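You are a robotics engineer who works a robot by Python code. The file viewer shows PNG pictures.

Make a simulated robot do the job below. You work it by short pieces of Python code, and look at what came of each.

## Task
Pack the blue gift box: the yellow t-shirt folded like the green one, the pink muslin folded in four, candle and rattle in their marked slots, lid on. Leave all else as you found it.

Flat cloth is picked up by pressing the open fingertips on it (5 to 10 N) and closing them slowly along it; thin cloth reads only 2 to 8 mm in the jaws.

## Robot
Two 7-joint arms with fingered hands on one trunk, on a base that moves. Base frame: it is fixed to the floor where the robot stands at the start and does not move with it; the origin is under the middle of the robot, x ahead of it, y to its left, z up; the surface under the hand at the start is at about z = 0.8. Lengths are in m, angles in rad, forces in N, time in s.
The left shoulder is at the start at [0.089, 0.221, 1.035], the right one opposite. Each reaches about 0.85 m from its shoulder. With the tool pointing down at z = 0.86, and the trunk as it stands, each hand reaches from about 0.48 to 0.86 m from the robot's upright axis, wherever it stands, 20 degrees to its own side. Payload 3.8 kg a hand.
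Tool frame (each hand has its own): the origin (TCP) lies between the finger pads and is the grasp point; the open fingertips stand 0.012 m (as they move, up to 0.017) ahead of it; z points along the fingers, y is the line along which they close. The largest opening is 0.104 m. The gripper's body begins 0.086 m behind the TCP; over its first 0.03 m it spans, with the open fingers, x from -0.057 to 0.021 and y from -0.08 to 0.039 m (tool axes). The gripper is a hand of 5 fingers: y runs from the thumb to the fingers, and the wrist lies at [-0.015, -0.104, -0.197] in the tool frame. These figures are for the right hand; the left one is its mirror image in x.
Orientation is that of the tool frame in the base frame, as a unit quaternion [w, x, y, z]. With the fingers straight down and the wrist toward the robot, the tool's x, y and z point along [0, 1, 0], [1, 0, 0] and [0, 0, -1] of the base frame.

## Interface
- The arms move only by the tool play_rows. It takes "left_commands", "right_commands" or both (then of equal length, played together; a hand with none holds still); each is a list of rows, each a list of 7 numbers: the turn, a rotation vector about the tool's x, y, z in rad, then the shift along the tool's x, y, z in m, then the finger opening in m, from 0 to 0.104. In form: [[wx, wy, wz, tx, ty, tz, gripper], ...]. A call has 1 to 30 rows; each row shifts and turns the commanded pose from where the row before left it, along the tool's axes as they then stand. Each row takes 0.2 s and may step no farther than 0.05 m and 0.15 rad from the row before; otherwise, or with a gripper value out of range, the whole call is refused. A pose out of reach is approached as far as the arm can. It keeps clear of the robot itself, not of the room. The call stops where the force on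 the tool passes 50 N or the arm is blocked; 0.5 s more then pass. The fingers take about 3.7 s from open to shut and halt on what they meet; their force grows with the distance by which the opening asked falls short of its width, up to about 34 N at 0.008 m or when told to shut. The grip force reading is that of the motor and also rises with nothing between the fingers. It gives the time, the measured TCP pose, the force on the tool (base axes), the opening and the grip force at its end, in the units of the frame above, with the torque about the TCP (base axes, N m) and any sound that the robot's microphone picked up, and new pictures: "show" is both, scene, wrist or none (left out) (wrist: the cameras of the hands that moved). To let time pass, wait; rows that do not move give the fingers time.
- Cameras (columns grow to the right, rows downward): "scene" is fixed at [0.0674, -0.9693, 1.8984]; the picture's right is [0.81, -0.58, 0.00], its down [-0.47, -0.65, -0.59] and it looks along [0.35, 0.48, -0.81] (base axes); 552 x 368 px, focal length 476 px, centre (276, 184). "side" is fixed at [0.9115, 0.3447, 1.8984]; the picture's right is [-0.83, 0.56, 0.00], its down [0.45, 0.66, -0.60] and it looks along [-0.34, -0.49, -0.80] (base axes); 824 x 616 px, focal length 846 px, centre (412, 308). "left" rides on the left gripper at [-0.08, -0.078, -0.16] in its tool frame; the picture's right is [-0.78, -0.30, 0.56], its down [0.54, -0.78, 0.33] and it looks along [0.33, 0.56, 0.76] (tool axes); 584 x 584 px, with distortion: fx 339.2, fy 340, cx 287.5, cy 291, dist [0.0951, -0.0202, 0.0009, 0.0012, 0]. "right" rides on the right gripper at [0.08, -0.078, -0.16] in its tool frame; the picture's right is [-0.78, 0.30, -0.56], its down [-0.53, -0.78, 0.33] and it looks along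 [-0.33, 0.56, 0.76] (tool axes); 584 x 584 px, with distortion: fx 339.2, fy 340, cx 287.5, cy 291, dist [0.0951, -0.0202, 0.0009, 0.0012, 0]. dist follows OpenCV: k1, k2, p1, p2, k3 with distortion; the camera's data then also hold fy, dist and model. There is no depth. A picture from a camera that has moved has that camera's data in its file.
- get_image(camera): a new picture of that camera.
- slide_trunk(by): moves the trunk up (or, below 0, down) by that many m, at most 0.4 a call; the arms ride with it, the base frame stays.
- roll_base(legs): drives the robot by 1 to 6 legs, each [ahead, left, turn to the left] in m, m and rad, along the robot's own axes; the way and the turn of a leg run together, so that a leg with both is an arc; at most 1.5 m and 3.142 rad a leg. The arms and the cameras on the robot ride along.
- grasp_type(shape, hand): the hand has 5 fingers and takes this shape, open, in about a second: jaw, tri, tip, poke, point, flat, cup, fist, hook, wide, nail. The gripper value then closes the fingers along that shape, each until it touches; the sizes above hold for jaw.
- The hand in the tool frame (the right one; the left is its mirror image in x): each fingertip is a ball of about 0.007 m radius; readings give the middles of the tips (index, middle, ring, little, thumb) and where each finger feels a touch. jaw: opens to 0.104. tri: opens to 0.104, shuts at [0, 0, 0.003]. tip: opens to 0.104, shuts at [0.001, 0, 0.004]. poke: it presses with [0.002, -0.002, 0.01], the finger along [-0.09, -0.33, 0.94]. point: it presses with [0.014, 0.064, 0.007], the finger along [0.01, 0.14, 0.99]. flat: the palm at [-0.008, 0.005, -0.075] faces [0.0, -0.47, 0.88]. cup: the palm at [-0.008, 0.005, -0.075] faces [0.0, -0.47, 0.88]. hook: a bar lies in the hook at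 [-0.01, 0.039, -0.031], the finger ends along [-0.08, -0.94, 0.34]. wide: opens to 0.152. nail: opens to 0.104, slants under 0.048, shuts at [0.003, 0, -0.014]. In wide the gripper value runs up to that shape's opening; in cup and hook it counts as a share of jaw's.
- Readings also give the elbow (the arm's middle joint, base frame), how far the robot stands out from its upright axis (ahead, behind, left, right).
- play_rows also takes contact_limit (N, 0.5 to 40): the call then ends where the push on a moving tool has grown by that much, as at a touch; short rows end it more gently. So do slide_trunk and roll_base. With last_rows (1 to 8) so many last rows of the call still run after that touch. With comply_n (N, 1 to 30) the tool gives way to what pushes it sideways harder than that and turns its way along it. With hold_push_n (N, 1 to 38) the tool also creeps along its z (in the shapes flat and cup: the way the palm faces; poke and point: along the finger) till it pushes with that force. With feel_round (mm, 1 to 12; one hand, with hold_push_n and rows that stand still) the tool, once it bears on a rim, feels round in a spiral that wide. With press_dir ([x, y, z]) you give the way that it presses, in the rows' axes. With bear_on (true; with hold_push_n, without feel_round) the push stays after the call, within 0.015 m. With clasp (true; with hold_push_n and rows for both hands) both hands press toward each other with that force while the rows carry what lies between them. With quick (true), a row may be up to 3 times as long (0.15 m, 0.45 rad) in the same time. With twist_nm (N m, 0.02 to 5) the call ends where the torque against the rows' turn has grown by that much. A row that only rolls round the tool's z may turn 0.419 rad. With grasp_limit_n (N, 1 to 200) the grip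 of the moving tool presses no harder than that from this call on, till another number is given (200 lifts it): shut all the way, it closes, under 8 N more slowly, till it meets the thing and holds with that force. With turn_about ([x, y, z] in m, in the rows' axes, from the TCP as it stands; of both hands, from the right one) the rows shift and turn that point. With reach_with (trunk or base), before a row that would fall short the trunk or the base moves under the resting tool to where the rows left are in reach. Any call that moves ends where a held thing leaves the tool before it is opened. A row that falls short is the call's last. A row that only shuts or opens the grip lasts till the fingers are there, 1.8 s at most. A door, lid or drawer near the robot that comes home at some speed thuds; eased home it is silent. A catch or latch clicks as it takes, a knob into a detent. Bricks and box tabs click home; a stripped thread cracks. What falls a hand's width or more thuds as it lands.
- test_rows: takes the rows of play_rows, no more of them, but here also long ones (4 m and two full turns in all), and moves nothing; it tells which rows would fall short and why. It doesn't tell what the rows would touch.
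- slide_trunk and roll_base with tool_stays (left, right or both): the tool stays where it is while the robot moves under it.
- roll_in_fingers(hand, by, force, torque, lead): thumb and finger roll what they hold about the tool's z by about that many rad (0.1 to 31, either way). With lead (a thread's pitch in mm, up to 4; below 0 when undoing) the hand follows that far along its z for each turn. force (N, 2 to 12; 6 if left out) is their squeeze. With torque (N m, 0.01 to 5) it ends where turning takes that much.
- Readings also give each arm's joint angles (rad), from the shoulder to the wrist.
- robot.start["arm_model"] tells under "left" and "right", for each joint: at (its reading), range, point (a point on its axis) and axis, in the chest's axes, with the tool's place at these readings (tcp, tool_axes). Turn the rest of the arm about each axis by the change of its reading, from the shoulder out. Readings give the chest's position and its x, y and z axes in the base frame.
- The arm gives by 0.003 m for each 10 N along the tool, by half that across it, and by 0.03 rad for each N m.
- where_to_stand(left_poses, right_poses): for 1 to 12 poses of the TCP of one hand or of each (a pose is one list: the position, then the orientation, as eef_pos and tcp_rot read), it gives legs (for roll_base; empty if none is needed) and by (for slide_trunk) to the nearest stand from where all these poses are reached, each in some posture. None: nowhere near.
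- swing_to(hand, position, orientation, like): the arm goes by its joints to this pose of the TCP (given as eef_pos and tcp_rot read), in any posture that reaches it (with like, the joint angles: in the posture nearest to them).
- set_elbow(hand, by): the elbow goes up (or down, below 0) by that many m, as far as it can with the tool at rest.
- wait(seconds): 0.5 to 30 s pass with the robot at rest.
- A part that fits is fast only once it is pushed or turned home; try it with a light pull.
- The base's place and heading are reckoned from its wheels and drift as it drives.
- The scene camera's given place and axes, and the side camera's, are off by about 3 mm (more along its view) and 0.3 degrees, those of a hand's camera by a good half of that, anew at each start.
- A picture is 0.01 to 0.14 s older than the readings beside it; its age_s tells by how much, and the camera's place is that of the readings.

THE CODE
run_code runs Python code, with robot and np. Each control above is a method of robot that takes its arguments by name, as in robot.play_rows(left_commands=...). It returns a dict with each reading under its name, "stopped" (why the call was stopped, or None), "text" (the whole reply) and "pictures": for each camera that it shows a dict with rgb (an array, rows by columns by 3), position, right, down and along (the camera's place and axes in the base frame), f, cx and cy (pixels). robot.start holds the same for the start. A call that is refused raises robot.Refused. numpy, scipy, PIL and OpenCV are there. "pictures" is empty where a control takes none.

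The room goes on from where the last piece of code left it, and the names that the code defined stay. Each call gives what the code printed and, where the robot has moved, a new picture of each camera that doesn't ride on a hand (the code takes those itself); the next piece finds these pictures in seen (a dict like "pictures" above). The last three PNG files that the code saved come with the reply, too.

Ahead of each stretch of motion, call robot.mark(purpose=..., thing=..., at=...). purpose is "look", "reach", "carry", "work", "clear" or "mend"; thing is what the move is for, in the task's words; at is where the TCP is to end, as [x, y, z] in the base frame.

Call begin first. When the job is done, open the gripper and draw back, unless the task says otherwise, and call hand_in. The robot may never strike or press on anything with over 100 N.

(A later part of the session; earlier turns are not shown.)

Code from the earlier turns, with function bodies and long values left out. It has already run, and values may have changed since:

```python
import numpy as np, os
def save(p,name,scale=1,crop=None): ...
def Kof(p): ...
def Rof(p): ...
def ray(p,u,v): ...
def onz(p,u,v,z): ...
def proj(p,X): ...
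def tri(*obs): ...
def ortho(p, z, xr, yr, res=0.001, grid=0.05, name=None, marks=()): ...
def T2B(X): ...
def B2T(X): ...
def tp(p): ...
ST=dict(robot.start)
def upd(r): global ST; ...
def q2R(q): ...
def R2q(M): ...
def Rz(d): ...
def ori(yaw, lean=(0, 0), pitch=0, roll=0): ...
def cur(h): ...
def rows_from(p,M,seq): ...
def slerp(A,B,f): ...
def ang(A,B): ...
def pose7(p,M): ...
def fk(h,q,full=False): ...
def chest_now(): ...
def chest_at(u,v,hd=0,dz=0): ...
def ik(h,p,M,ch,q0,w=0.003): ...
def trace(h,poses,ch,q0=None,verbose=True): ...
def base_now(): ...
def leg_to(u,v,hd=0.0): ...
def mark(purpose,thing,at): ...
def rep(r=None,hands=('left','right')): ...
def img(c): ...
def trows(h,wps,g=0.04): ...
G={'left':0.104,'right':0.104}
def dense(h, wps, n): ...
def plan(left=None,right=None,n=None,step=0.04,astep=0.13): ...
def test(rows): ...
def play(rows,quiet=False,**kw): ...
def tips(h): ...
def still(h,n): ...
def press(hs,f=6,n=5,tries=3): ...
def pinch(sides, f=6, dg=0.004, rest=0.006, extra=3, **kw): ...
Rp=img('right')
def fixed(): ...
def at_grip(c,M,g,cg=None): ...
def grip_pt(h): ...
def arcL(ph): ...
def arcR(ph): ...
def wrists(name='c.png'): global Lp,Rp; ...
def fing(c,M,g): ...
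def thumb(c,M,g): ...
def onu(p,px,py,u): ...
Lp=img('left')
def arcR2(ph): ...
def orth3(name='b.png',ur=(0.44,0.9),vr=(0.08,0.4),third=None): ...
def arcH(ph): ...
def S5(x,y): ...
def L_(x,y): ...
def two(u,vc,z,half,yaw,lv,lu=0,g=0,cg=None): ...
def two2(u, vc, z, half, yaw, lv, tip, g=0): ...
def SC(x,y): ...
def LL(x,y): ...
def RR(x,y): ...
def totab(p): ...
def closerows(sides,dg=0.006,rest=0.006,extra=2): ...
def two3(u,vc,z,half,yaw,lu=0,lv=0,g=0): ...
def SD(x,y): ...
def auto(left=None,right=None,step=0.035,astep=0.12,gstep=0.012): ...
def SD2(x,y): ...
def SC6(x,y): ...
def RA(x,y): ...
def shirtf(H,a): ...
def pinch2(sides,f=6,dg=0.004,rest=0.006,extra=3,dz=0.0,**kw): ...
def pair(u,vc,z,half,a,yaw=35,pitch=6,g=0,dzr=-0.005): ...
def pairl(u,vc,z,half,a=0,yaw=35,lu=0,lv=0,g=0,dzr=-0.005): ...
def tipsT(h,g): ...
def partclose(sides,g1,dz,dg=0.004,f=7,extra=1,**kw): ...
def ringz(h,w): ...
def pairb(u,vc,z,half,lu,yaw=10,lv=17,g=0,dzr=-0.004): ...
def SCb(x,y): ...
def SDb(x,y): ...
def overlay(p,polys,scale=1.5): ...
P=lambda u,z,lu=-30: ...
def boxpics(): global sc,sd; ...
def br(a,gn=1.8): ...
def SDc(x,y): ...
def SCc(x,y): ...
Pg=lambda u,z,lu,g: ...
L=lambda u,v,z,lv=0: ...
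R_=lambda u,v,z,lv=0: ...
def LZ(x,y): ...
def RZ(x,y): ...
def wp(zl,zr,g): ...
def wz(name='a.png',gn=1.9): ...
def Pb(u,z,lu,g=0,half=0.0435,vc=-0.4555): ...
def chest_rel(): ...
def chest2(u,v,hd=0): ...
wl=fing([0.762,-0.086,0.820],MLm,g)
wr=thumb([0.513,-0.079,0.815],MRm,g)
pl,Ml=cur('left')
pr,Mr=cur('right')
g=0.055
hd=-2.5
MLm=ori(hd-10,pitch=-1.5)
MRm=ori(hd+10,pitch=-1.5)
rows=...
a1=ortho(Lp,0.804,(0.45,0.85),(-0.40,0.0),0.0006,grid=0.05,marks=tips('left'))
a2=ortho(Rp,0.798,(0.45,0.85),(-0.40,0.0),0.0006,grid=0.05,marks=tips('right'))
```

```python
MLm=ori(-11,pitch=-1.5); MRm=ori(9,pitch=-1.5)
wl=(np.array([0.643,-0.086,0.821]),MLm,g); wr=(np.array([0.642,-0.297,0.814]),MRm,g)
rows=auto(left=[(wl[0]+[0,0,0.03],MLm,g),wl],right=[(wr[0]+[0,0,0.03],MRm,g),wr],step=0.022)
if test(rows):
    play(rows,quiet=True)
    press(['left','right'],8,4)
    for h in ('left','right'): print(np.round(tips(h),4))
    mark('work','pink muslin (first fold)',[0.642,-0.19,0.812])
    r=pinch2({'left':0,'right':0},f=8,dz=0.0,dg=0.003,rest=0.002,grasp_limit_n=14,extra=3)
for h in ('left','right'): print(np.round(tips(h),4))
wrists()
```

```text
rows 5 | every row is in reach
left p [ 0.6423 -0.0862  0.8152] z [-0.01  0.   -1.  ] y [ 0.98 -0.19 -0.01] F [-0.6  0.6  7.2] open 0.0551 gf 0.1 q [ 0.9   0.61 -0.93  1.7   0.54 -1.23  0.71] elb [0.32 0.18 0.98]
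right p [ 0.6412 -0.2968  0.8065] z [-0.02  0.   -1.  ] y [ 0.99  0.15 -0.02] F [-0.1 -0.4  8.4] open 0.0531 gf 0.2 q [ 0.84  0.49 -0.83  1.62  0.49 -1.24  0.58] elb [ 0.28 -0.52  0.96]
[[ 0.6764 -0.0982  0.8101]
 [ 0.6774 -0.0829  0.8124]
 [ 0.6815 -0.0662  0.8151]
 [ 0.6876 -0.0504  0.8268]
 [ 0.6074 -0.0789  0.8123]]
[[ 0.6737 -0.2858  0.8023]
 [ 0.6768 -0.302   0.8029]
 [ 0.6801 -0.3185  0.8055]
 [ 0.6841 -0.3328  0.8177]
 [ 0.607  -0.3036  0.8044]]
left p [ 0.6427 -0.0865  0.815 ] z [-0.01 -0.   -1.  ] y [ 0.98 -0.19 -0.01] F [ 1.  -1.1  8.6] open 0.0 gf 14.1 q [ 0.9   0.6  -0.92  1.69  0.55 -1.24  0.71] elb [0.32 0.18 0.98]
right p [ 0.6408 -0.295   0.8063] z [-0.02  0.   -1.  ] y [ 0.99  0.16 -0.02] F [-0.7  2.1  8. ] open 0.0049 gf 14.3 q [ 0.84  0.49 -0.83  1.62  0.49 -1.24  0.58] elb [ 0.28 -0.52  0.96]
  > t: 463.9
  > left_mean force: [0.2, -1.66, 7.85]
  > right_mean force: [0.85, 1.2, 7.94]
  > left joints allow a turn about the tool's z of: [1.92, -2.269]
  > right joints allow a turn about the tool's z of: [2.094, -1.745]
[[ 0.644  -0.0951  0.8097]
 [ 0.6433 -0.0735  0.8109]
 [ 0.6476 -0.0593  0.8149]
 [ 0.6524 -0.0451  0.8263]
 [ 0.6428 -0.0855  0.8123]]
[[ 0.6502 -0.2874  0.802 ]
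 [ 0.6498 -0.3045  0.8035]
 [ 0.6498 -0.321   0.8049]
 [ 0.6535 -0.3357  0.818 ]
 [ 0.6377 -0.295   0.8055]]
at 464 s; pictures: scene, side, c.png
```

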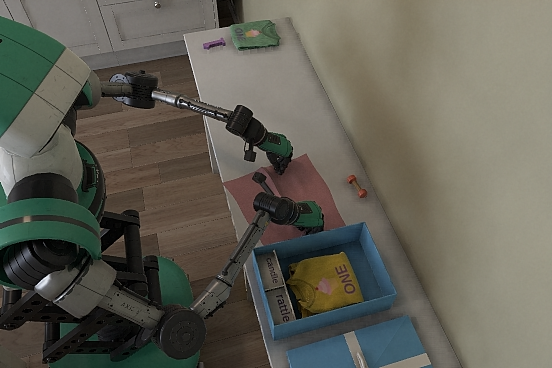

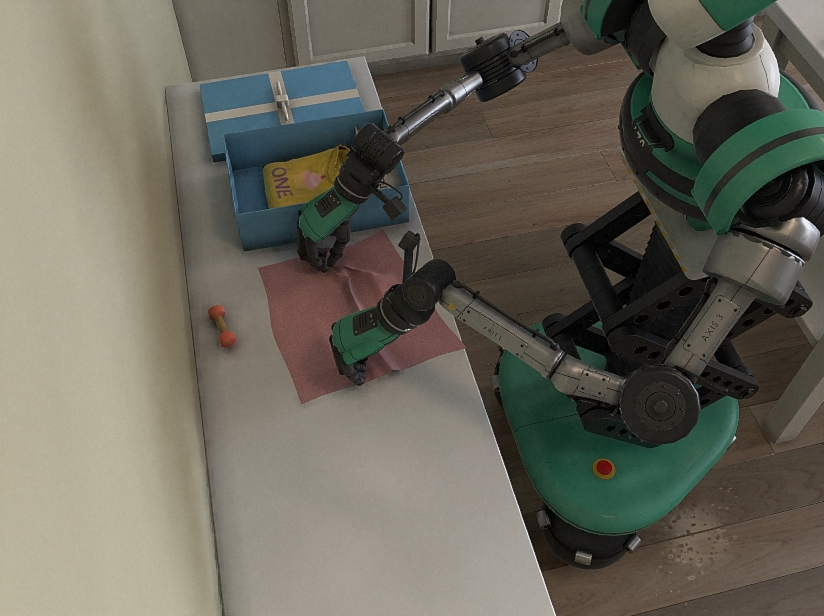

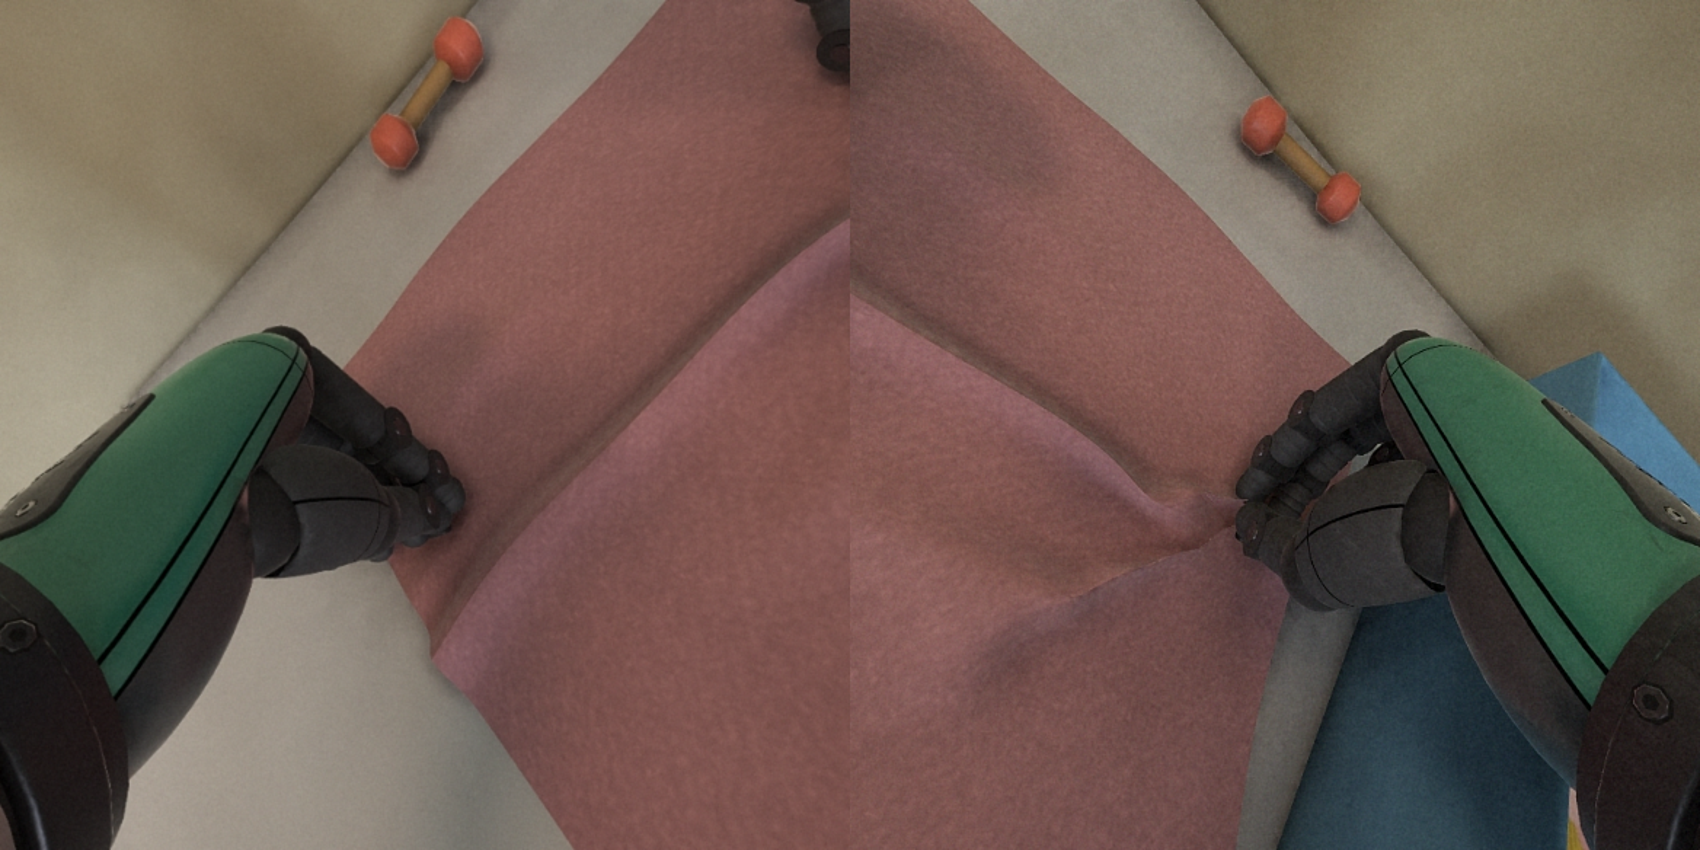

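```python
sc,sd=fixed()
a0=ortho(sd,0.801,(0.44,0.84),(-0.38,0.02),0.0006,grid=0.05)
a1=ortho(Lp,0.804,(0.44,0.84),(-0.40,0.0),0.0006,grid=0.05,marks=tips('left'))
a2=ortho(Rp,0.797,(0.44,0.84),(-0.40,0.0),0.0006,grid=0.05,marks=tips('right'))
save(np.hstack([a0,a1,a2]),'a.png')
save(br(sd['rgb'][215:420,240:480],1.4),'b.png',5)
for h in ('left','right'):
    p,M=cur(h); print(((tips(h)-p)@M).round(4))
```

```text
[[-0.0082  0.003   0.0053]
 [ 0.0129 -0.0018  0.0041]
 [ 0.0276 -0.0004  0.    ]
 [ 0.0425  0.0014 -0.0115]
 [ 0.001  -0.      0.0027]]
[[ 0.0061  0.0105  0.0041]
 [-0.0107  0.0074  0.0026]
 [-0.027   0.0048  0.0012]
 [-0.0421  0.006  -0.012 ]
 [ 0.0005 -0.0031  0.0009]]
at 466 s; pictures: b.png
```

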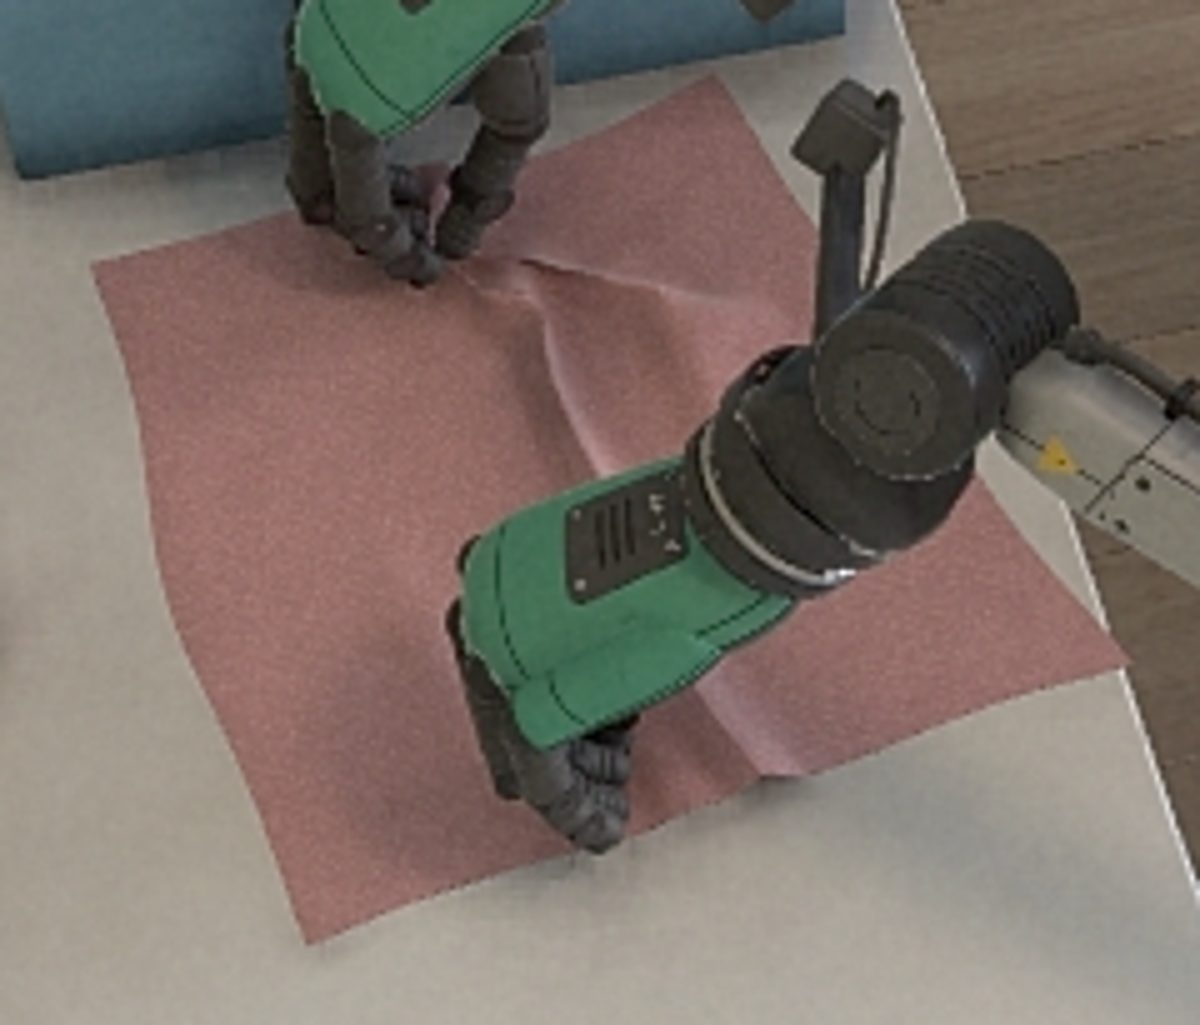

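```python
def SDm(x,y): return (sd,240+(x+.5)/5-.5,215+(y+.5)/5-.5)
for nm,xy in dict(FR=(91,266),NR=(714,73),FL=(308,944),NL=(1130,664),ridgeL=(762,775),ridgeLfoot=(805,777),Rpinch=(440,262)).items(): print(nm,onz(*SDm(*xy),0.801).round(4))
save(np.hstack([a0,a1,a2]),'c2.png')
print('ridge crest',onz(*LL(434,658),0.814).round(4),onz(*LL(530,520),0.814).round(4))
```

```text
FR [ 0.7677 -0.3013  0.801 ]
NR [ 0.5456 -0.3348  0.801 ]
FL [ 0.7412 -0.0248  0.801 ]
NL [ 0.475  -0.0615  0.801 ]
ridgeL [ 0.5961 -0.0497  0.801 ]
ridgeLfoot [ 0.5834 -0.0458  0.801 ]
Rpinch [ 0.6538 -0.2744  0.801 ]
ridge crest [ 0.6012 -0.061   0.814 ] [ 0.6159 -0.1168  0.814 ]
at 466 s; pictures: none, as the robot has not moved
```

```python
def cop(h,F0,T0):
    F=B2T(np.array(ST[h+'_ft_force'])-F0); T=B2T(np.array(ST[h+'_ft_torque'])-T0); p,M=cur(h)
    Ft=M.T@F; Tt=M.T@T
    # contact plane at tool z=0.011
    return round(float((Tt[0]+0.011*Ft[1])/Ft[2]),4),round(float(-(Tt[1]-0.011*Ft[0])/Ft[2]),4),Ft.round(1)
pl,Ml=cur('left')
MLm=ori(-2,pitch=0.5)
mark('mend','pink muslin (left pinch)',[0.616,-0.089,0.815])
rows=auto(left=[(pl+[0,0,0.014],Ml,0.0),(np.array([0.628,-0.088,0.84]),MLm,0.045),(np.array([0.616,-0.089,0.835]),MLm,0.055),(np.array([0.616,-0.089,0.822]),MLm,0.055)],step=0.015,gstep=0.008)
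play(rows)
F0=np.array(ST['left_ft_force']); T0=np.array(ST['left_ft_torque']); print(F0,T0)
press(['left'],9,4)
print('cop y,x',cop('left',F0,T0),ST['left_ft_torque']); print(np.round(tips('left'),4))
wrists()
```

```text
left p [ 0.6145 -0.0885  0.8161] z [-0.  0. -1.] y [ 1.   -0.03 -0.  ] F [-0.2 -0.4 -0.2] open 0.0516 gf 0.0 q [ 0.84  0.61 -0.93  1.82  0.4  -1.38  0.93] elb [0.31 0.18 0.97]
  > t: 468.6
  > left joints allow a turn about the tool's z of: [2.793, -1.047]
[-0.3 -0.3 -0.2] [ 0.04 -0.05  0.04]
left p [ 0.6156 -0.0887  0.8143] z [ 0.01  0.   -1.  ] y [ 1.   -0.03  0.01] F [-0.9  0.5  9.6] open 0.0548 gf 0.0 q [ 0.84  0.61 -0.93  1.82  0.39 -1.36  0.93] elb [0.31 0.18 0.97]
cop y,x (0.0116, 0.0023, array([ 0.9, -0.7, -9.8])) [0.03, -0.16, 0.06]
[[ 0.6492 -0.0955  0.8109]
 [ 0.6495 -0.0782  0.811 ]
 [ 0.6514 -0.0629  0.8146]
 [ 0.6541 -0.0464  0.8267]
 [ 0.5794 -0.0879  0.8108]]
at 470 s; pictures: scene, side, c.png
```

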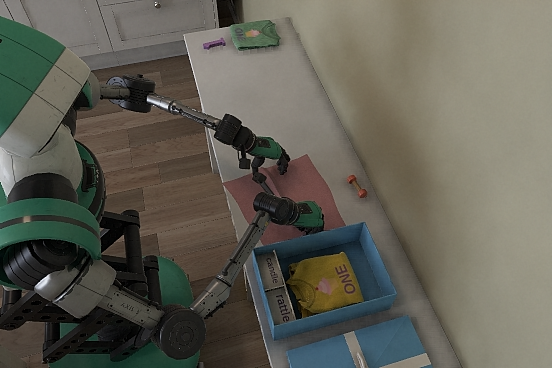

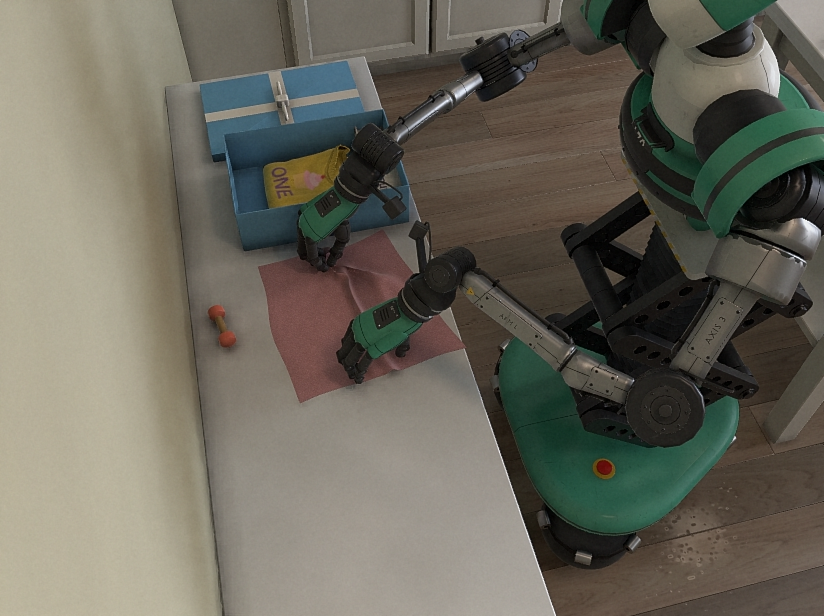

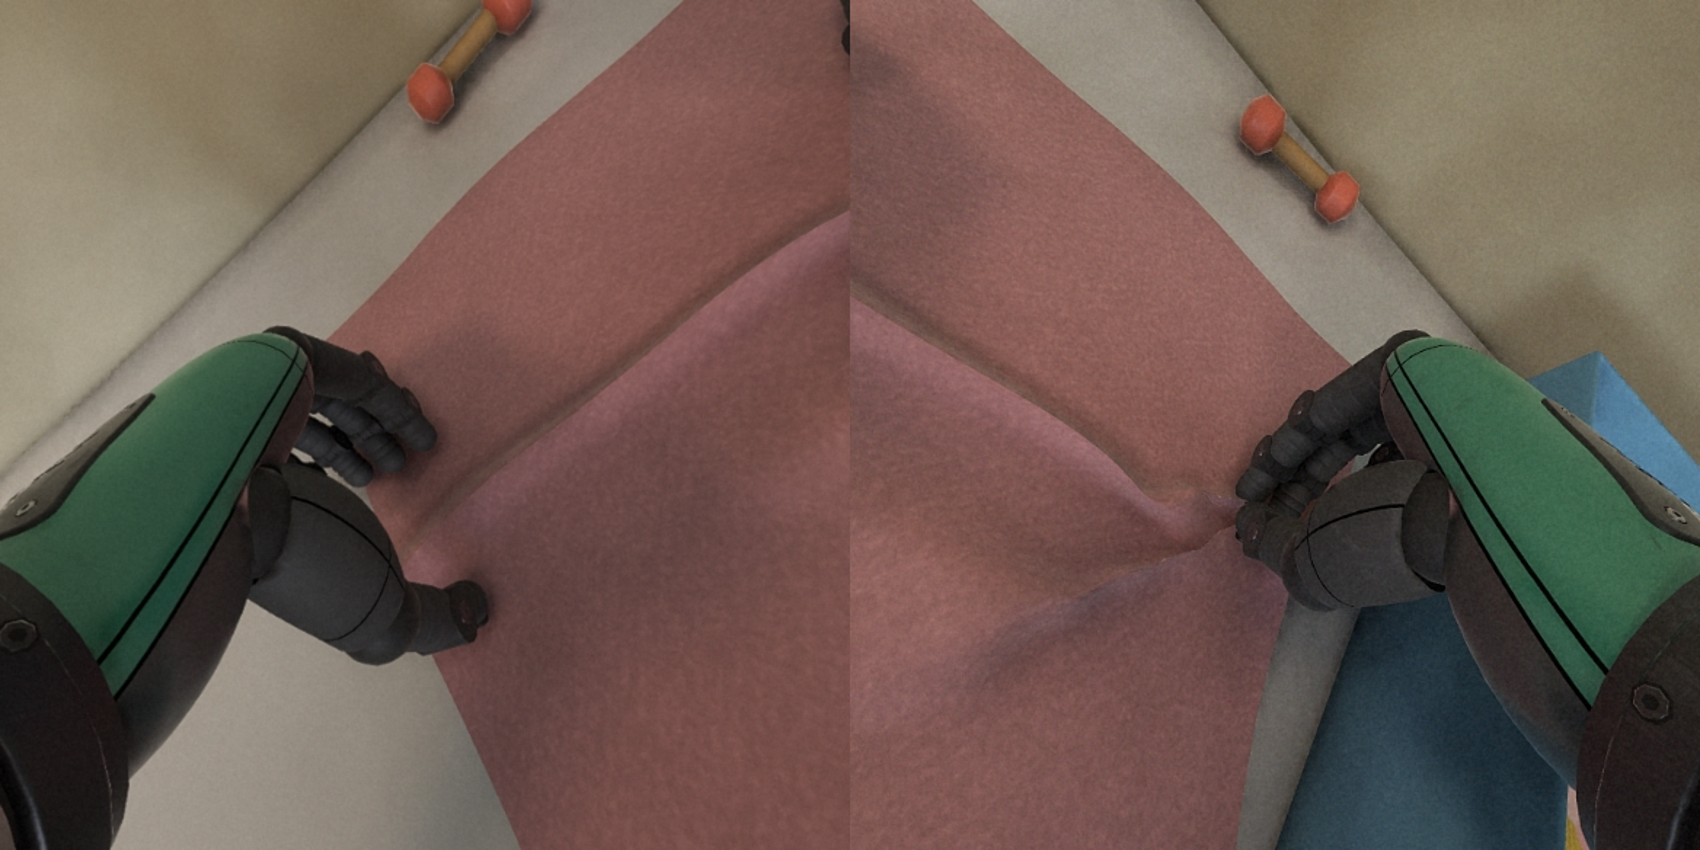

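```python
def hump(hs,f=9,dg=0.004,dp=2.5,extra=3,**kw):
    n=int(np.ceil(max(G[h] for h in hs)/dg)); rows={}
    for h in hs:
        gs=np.linspace(G[h],0,n+1)[1:]
        rows[h+'_commands']=[[-np.radians(dp)/n,0,0,0,0,0,float(x)] for x in gs]+[[0,0,0,0,0,0,0.0]]*extra
    return play(rows,hold_push_n=f,**kw)
mark('work','pink muslin (first fold)',[0.616,-0.089,0.815])
hump(['left'],grasp_limit_n=14)
print(np.round(tips('left'),4))
wrists(); sc,sd=fixed(); save(br(sd['rgb'][215:420,240:480],1.4),'b.png',5)
```

```text
left p [ 0.6154 -0.0893  0.8133] z [ 0.05 -0.   -1.  ] y [ 1.   -0.03  0.05] F [ 0.3 -0.2  9.2] open 0.0107 gf 14.6 q [ 0.81  0.62 -0.93  1.84  0.34 -1.33  0.96] elb [0.3  0.19 0.96]
  > t: 473.6
  > left_mean force: [0.22, -0.39, 9.31]
  > right_mean force: [0.57, 1.3, 8.07]
  > left joints allow a turn about the tool's z of: [3.491, -1.571]
[[ 0.6268 -0.0957  0.8115]
 [ 0.6256 -0.0778  0.8118]
 [ 0.6248 -0.063   0.8141]
 [ 0.6267 -0.047   0.8261]
 [ 0.615  -0.0914  0.8146]]
at 474 s; pictures: scene, side, c.png, b.png
```

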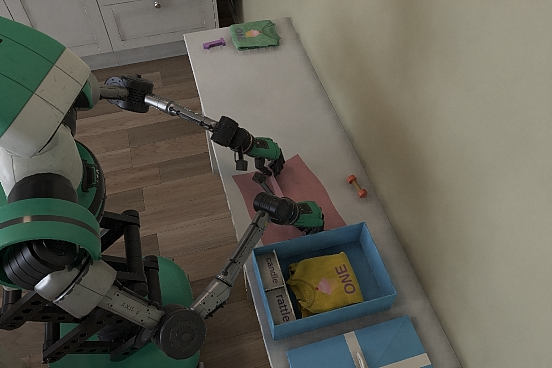

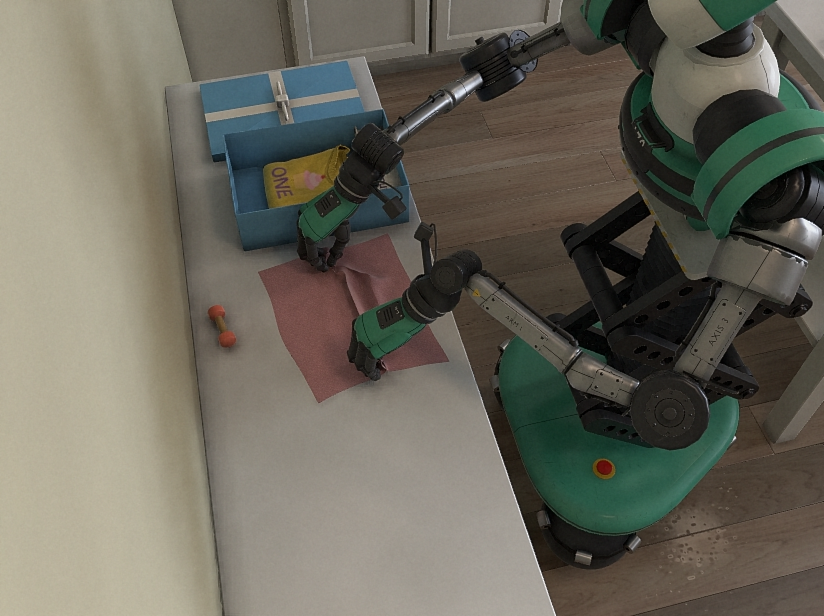

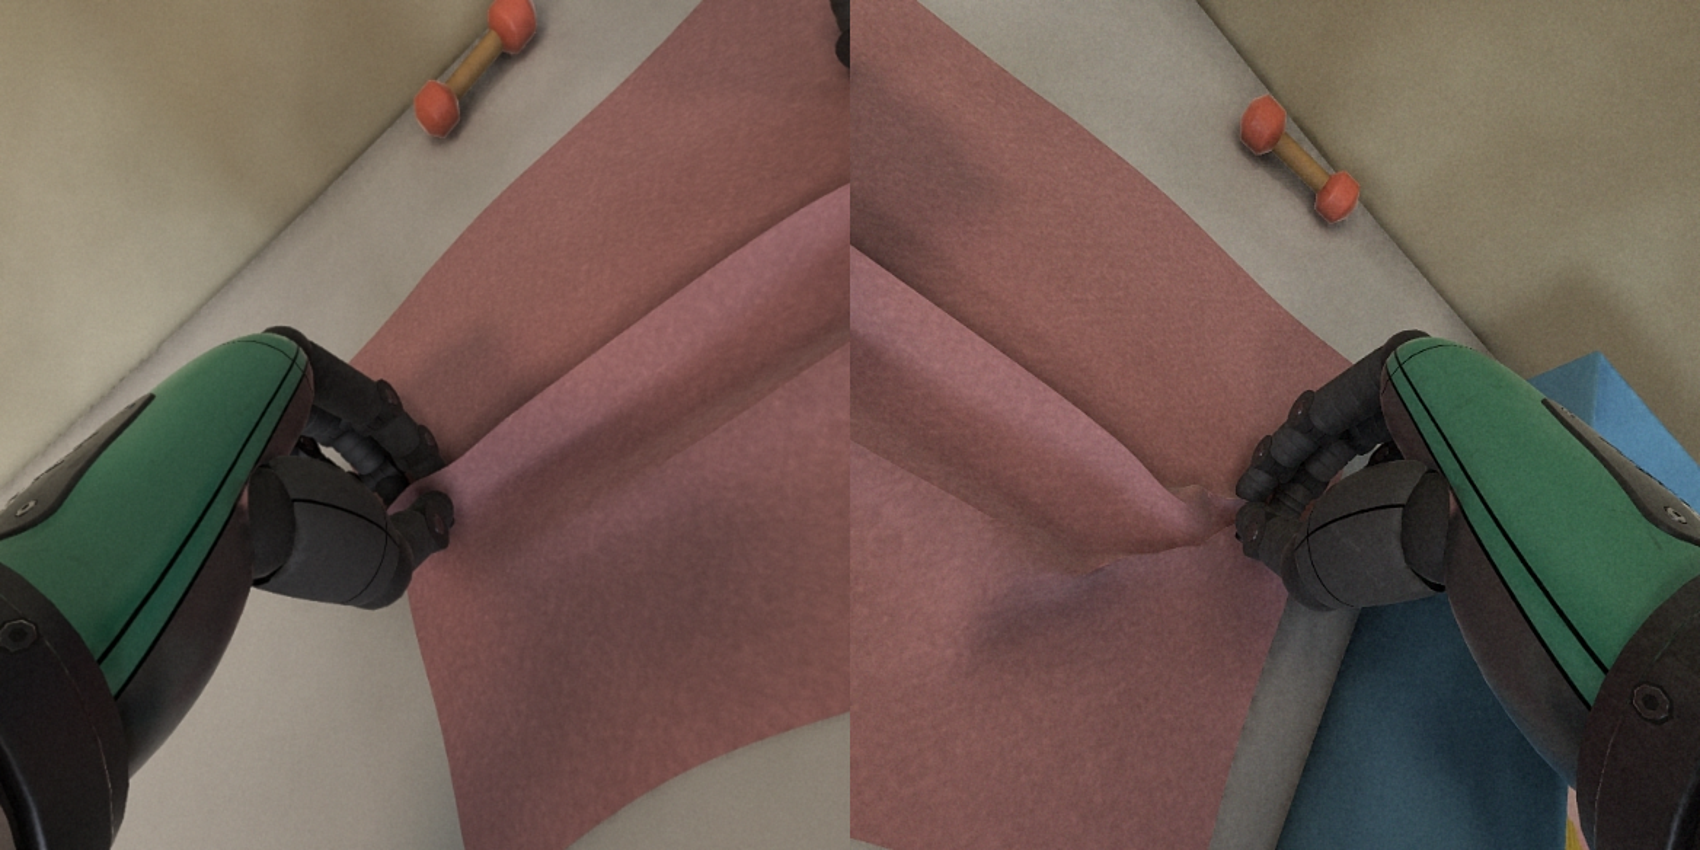

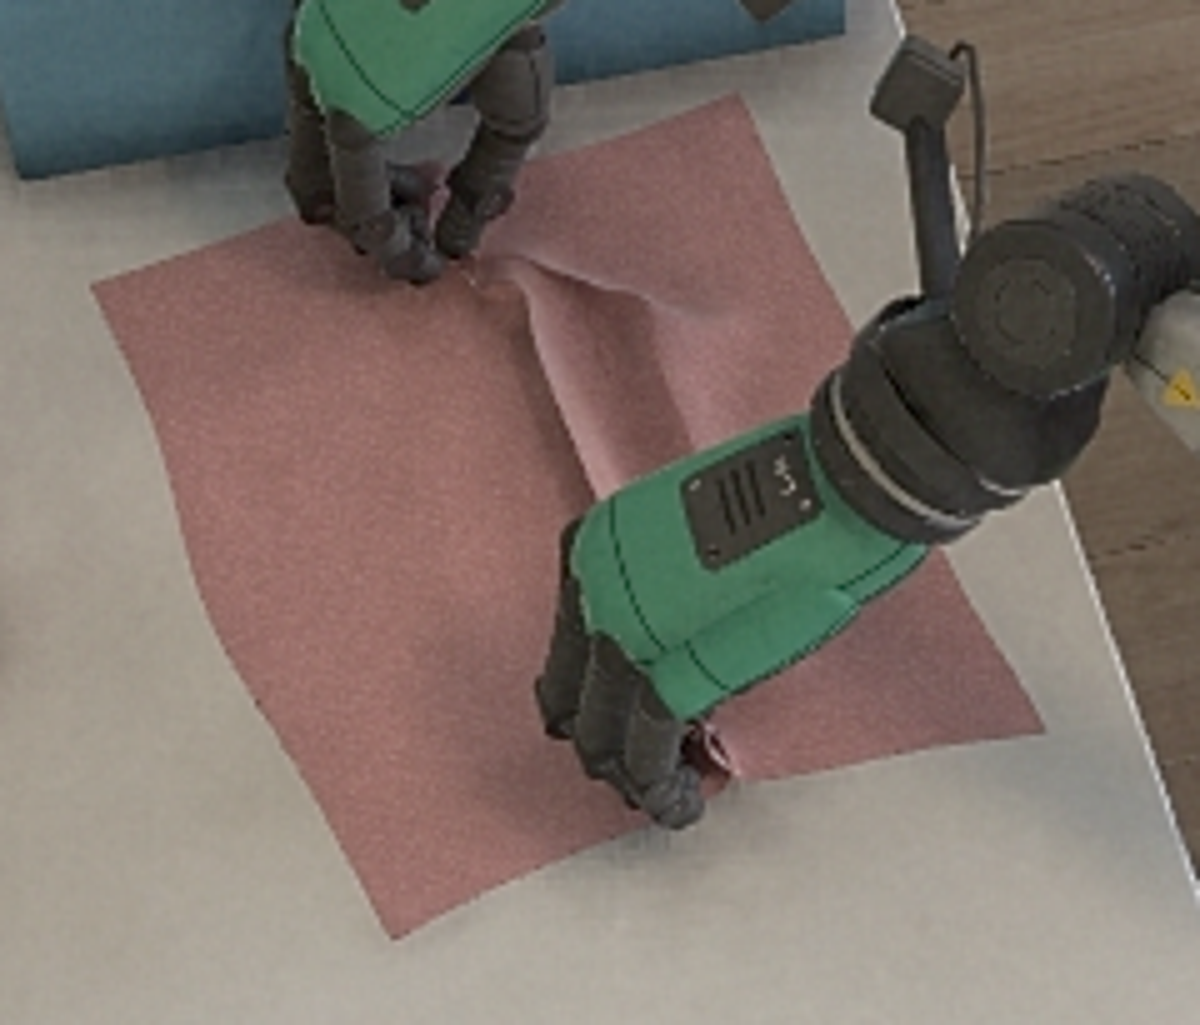

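```python
import inspect
print(cur('left'), cur('right'), G)
sc,sd=fixed()
save(br(sd['rgb'],1.3),'a.png',1.5)
wrists()
```

```text
(array([ 0.6154, -0.0893,  0.8133]), array([[ 0.0352,  0.9981,  0.0509],
       [ 0.9994, -0.035 , -0.0048],
       [-0.003 ,  0.051 , -0.9987]])) (array([ 0.641 , -0.2955,  0.8065]), array([[-0.1548,  0.9878, -0.0178],
       [ 0.9879,  0.1548,  0.0012],
       [ 0.004 , -0.0174, -0.9998]])) {'left': 0.0, 'right': 0.0}
at 474 s; pictures: a.png, c.png
```

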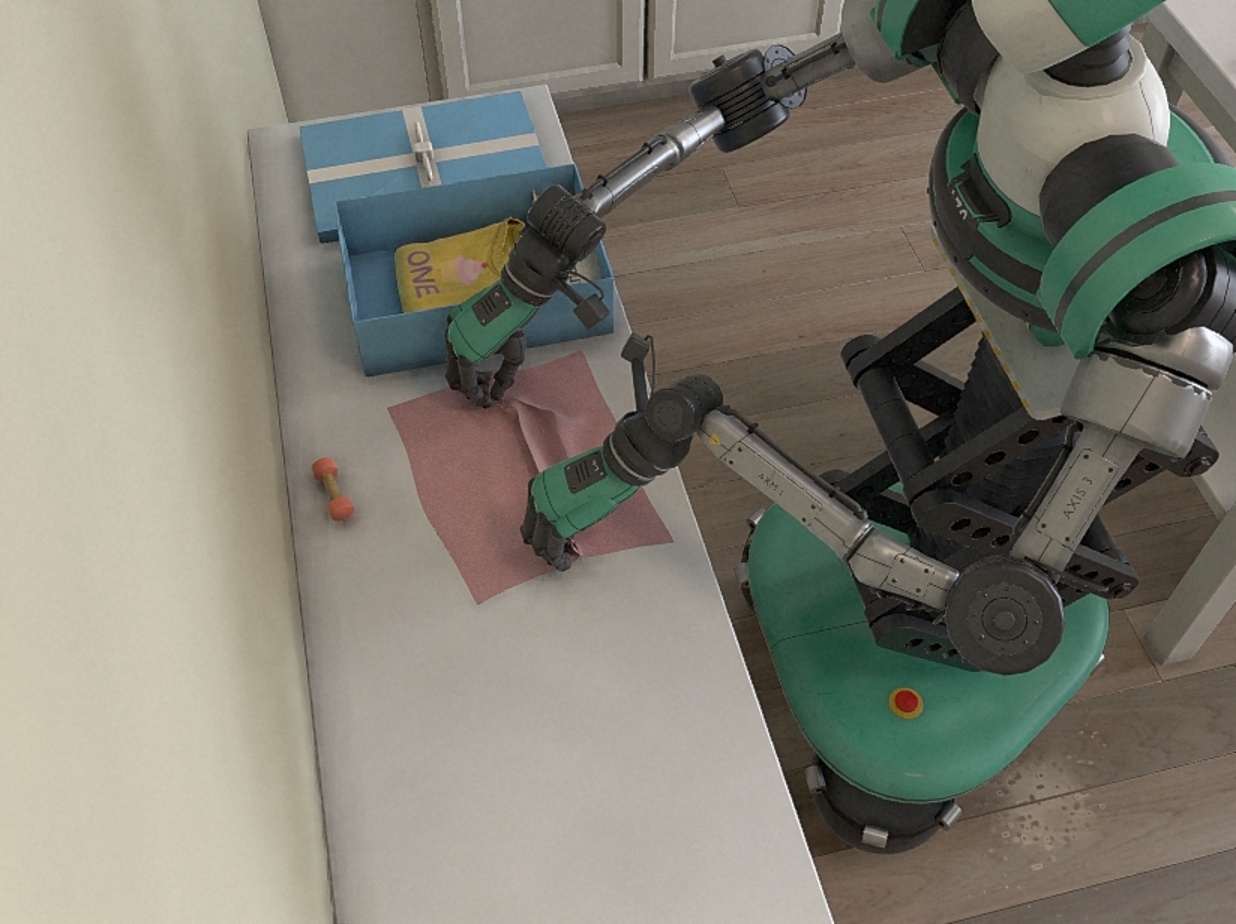

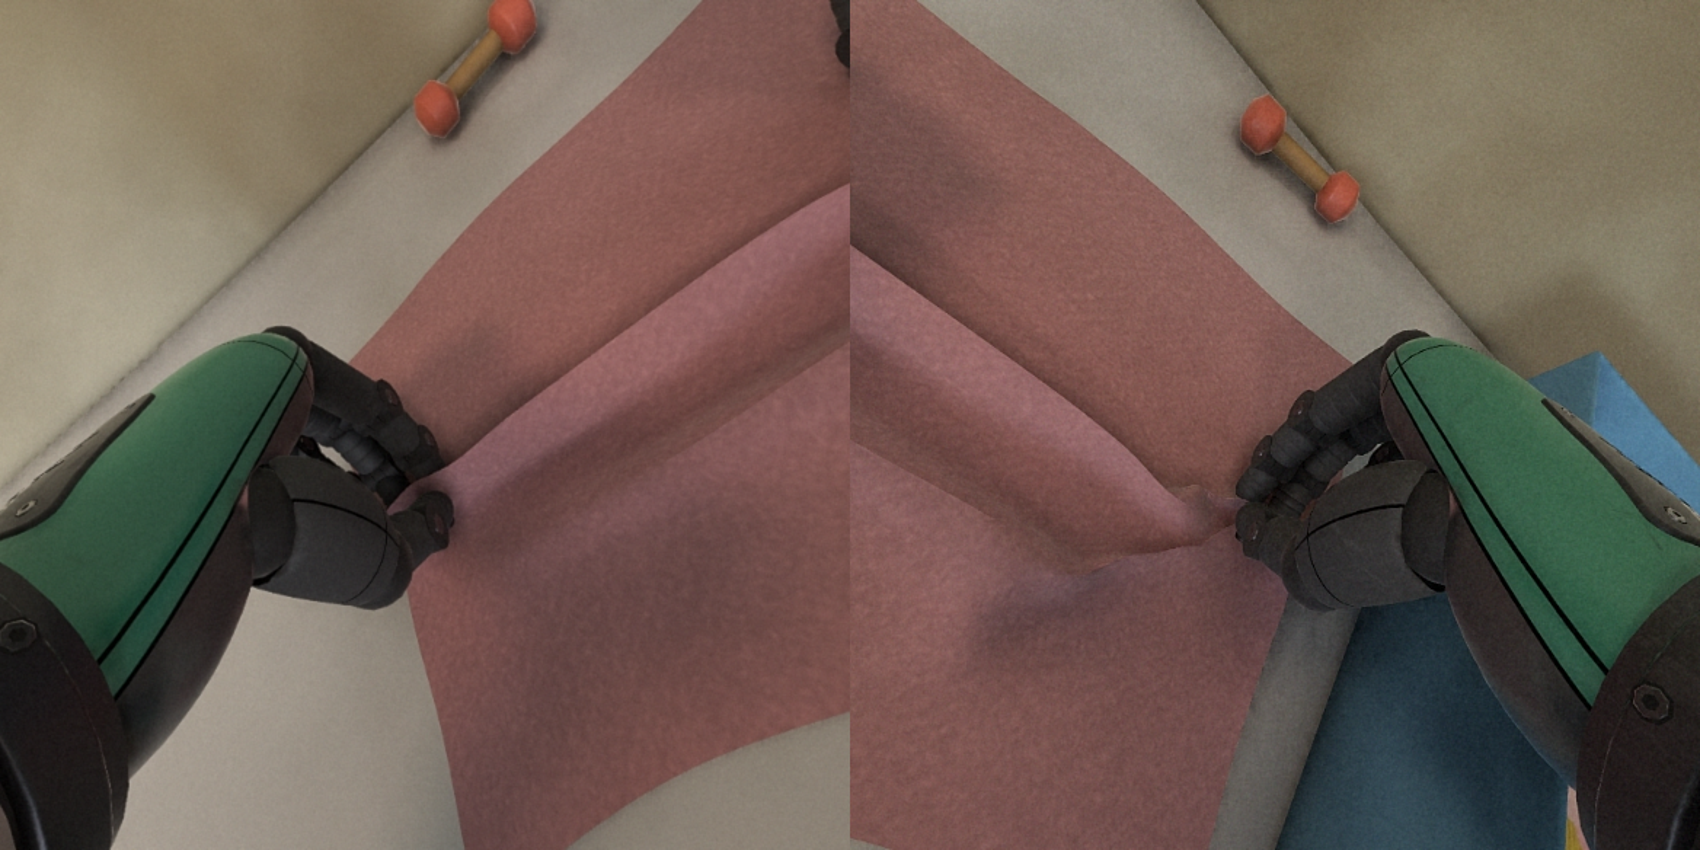

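```python
mark('work','pink muslin',(0.62,-0.18,0.87))
pl,Ml=cur('left'); pr,Mr=cur('right')
L=[(pl+[0,0.001,0.015],Ml,0.0),(np.array([0.617,-0.079,0.868]),ori(-3,pitch=1),0.0)]
R=[(pr+[0,0.001,0.015],Mr,0.0),(np.array([0.634,-0.286,0.862]),ori(5,pitch=0),0.0)]
rows=auto(left=L,right=R,step=0.01)
print(len(rows['left_commands']))
r=play(rows)
wrists()
sc,sd=fixed()
save(br(sd['rgb'][200:440,230:480],1.4),'b.png',4)
```

```text
6
left p [ 0.6175 -0.0787  0.8622] z [ 0.01  0.01 -1.  ] y [ 1.   -0.05  0.01] F [-0.3 -0.4 -0.8] open 0.0064 gf 14.1 q [ 0.89  0.63 -0.87  1.89  0.47 -1.46  0.88] elb [0.31 0.19 0.98]
right p [ 0.6341 -0.2877  0.8572] z [-0.01 -0.   -1.  ] y [ 1.    0.09 -0.01] F [0.1 0.  0.3] open 0.0046 gf 13.7 q [ 0.89  0.47 -0.81  1.72  0.47 -1.41  0.67] elb [ 0.3  -0.52  0.97]
  > t: 475.3
  > left joints allow a turn about the tool's z of: [3.491, -0.873]
  > right joints allow a turn about the tool's z of: [1.047, -2.094]
at 475 s; pictures: scene, side, c.png, b.png
```

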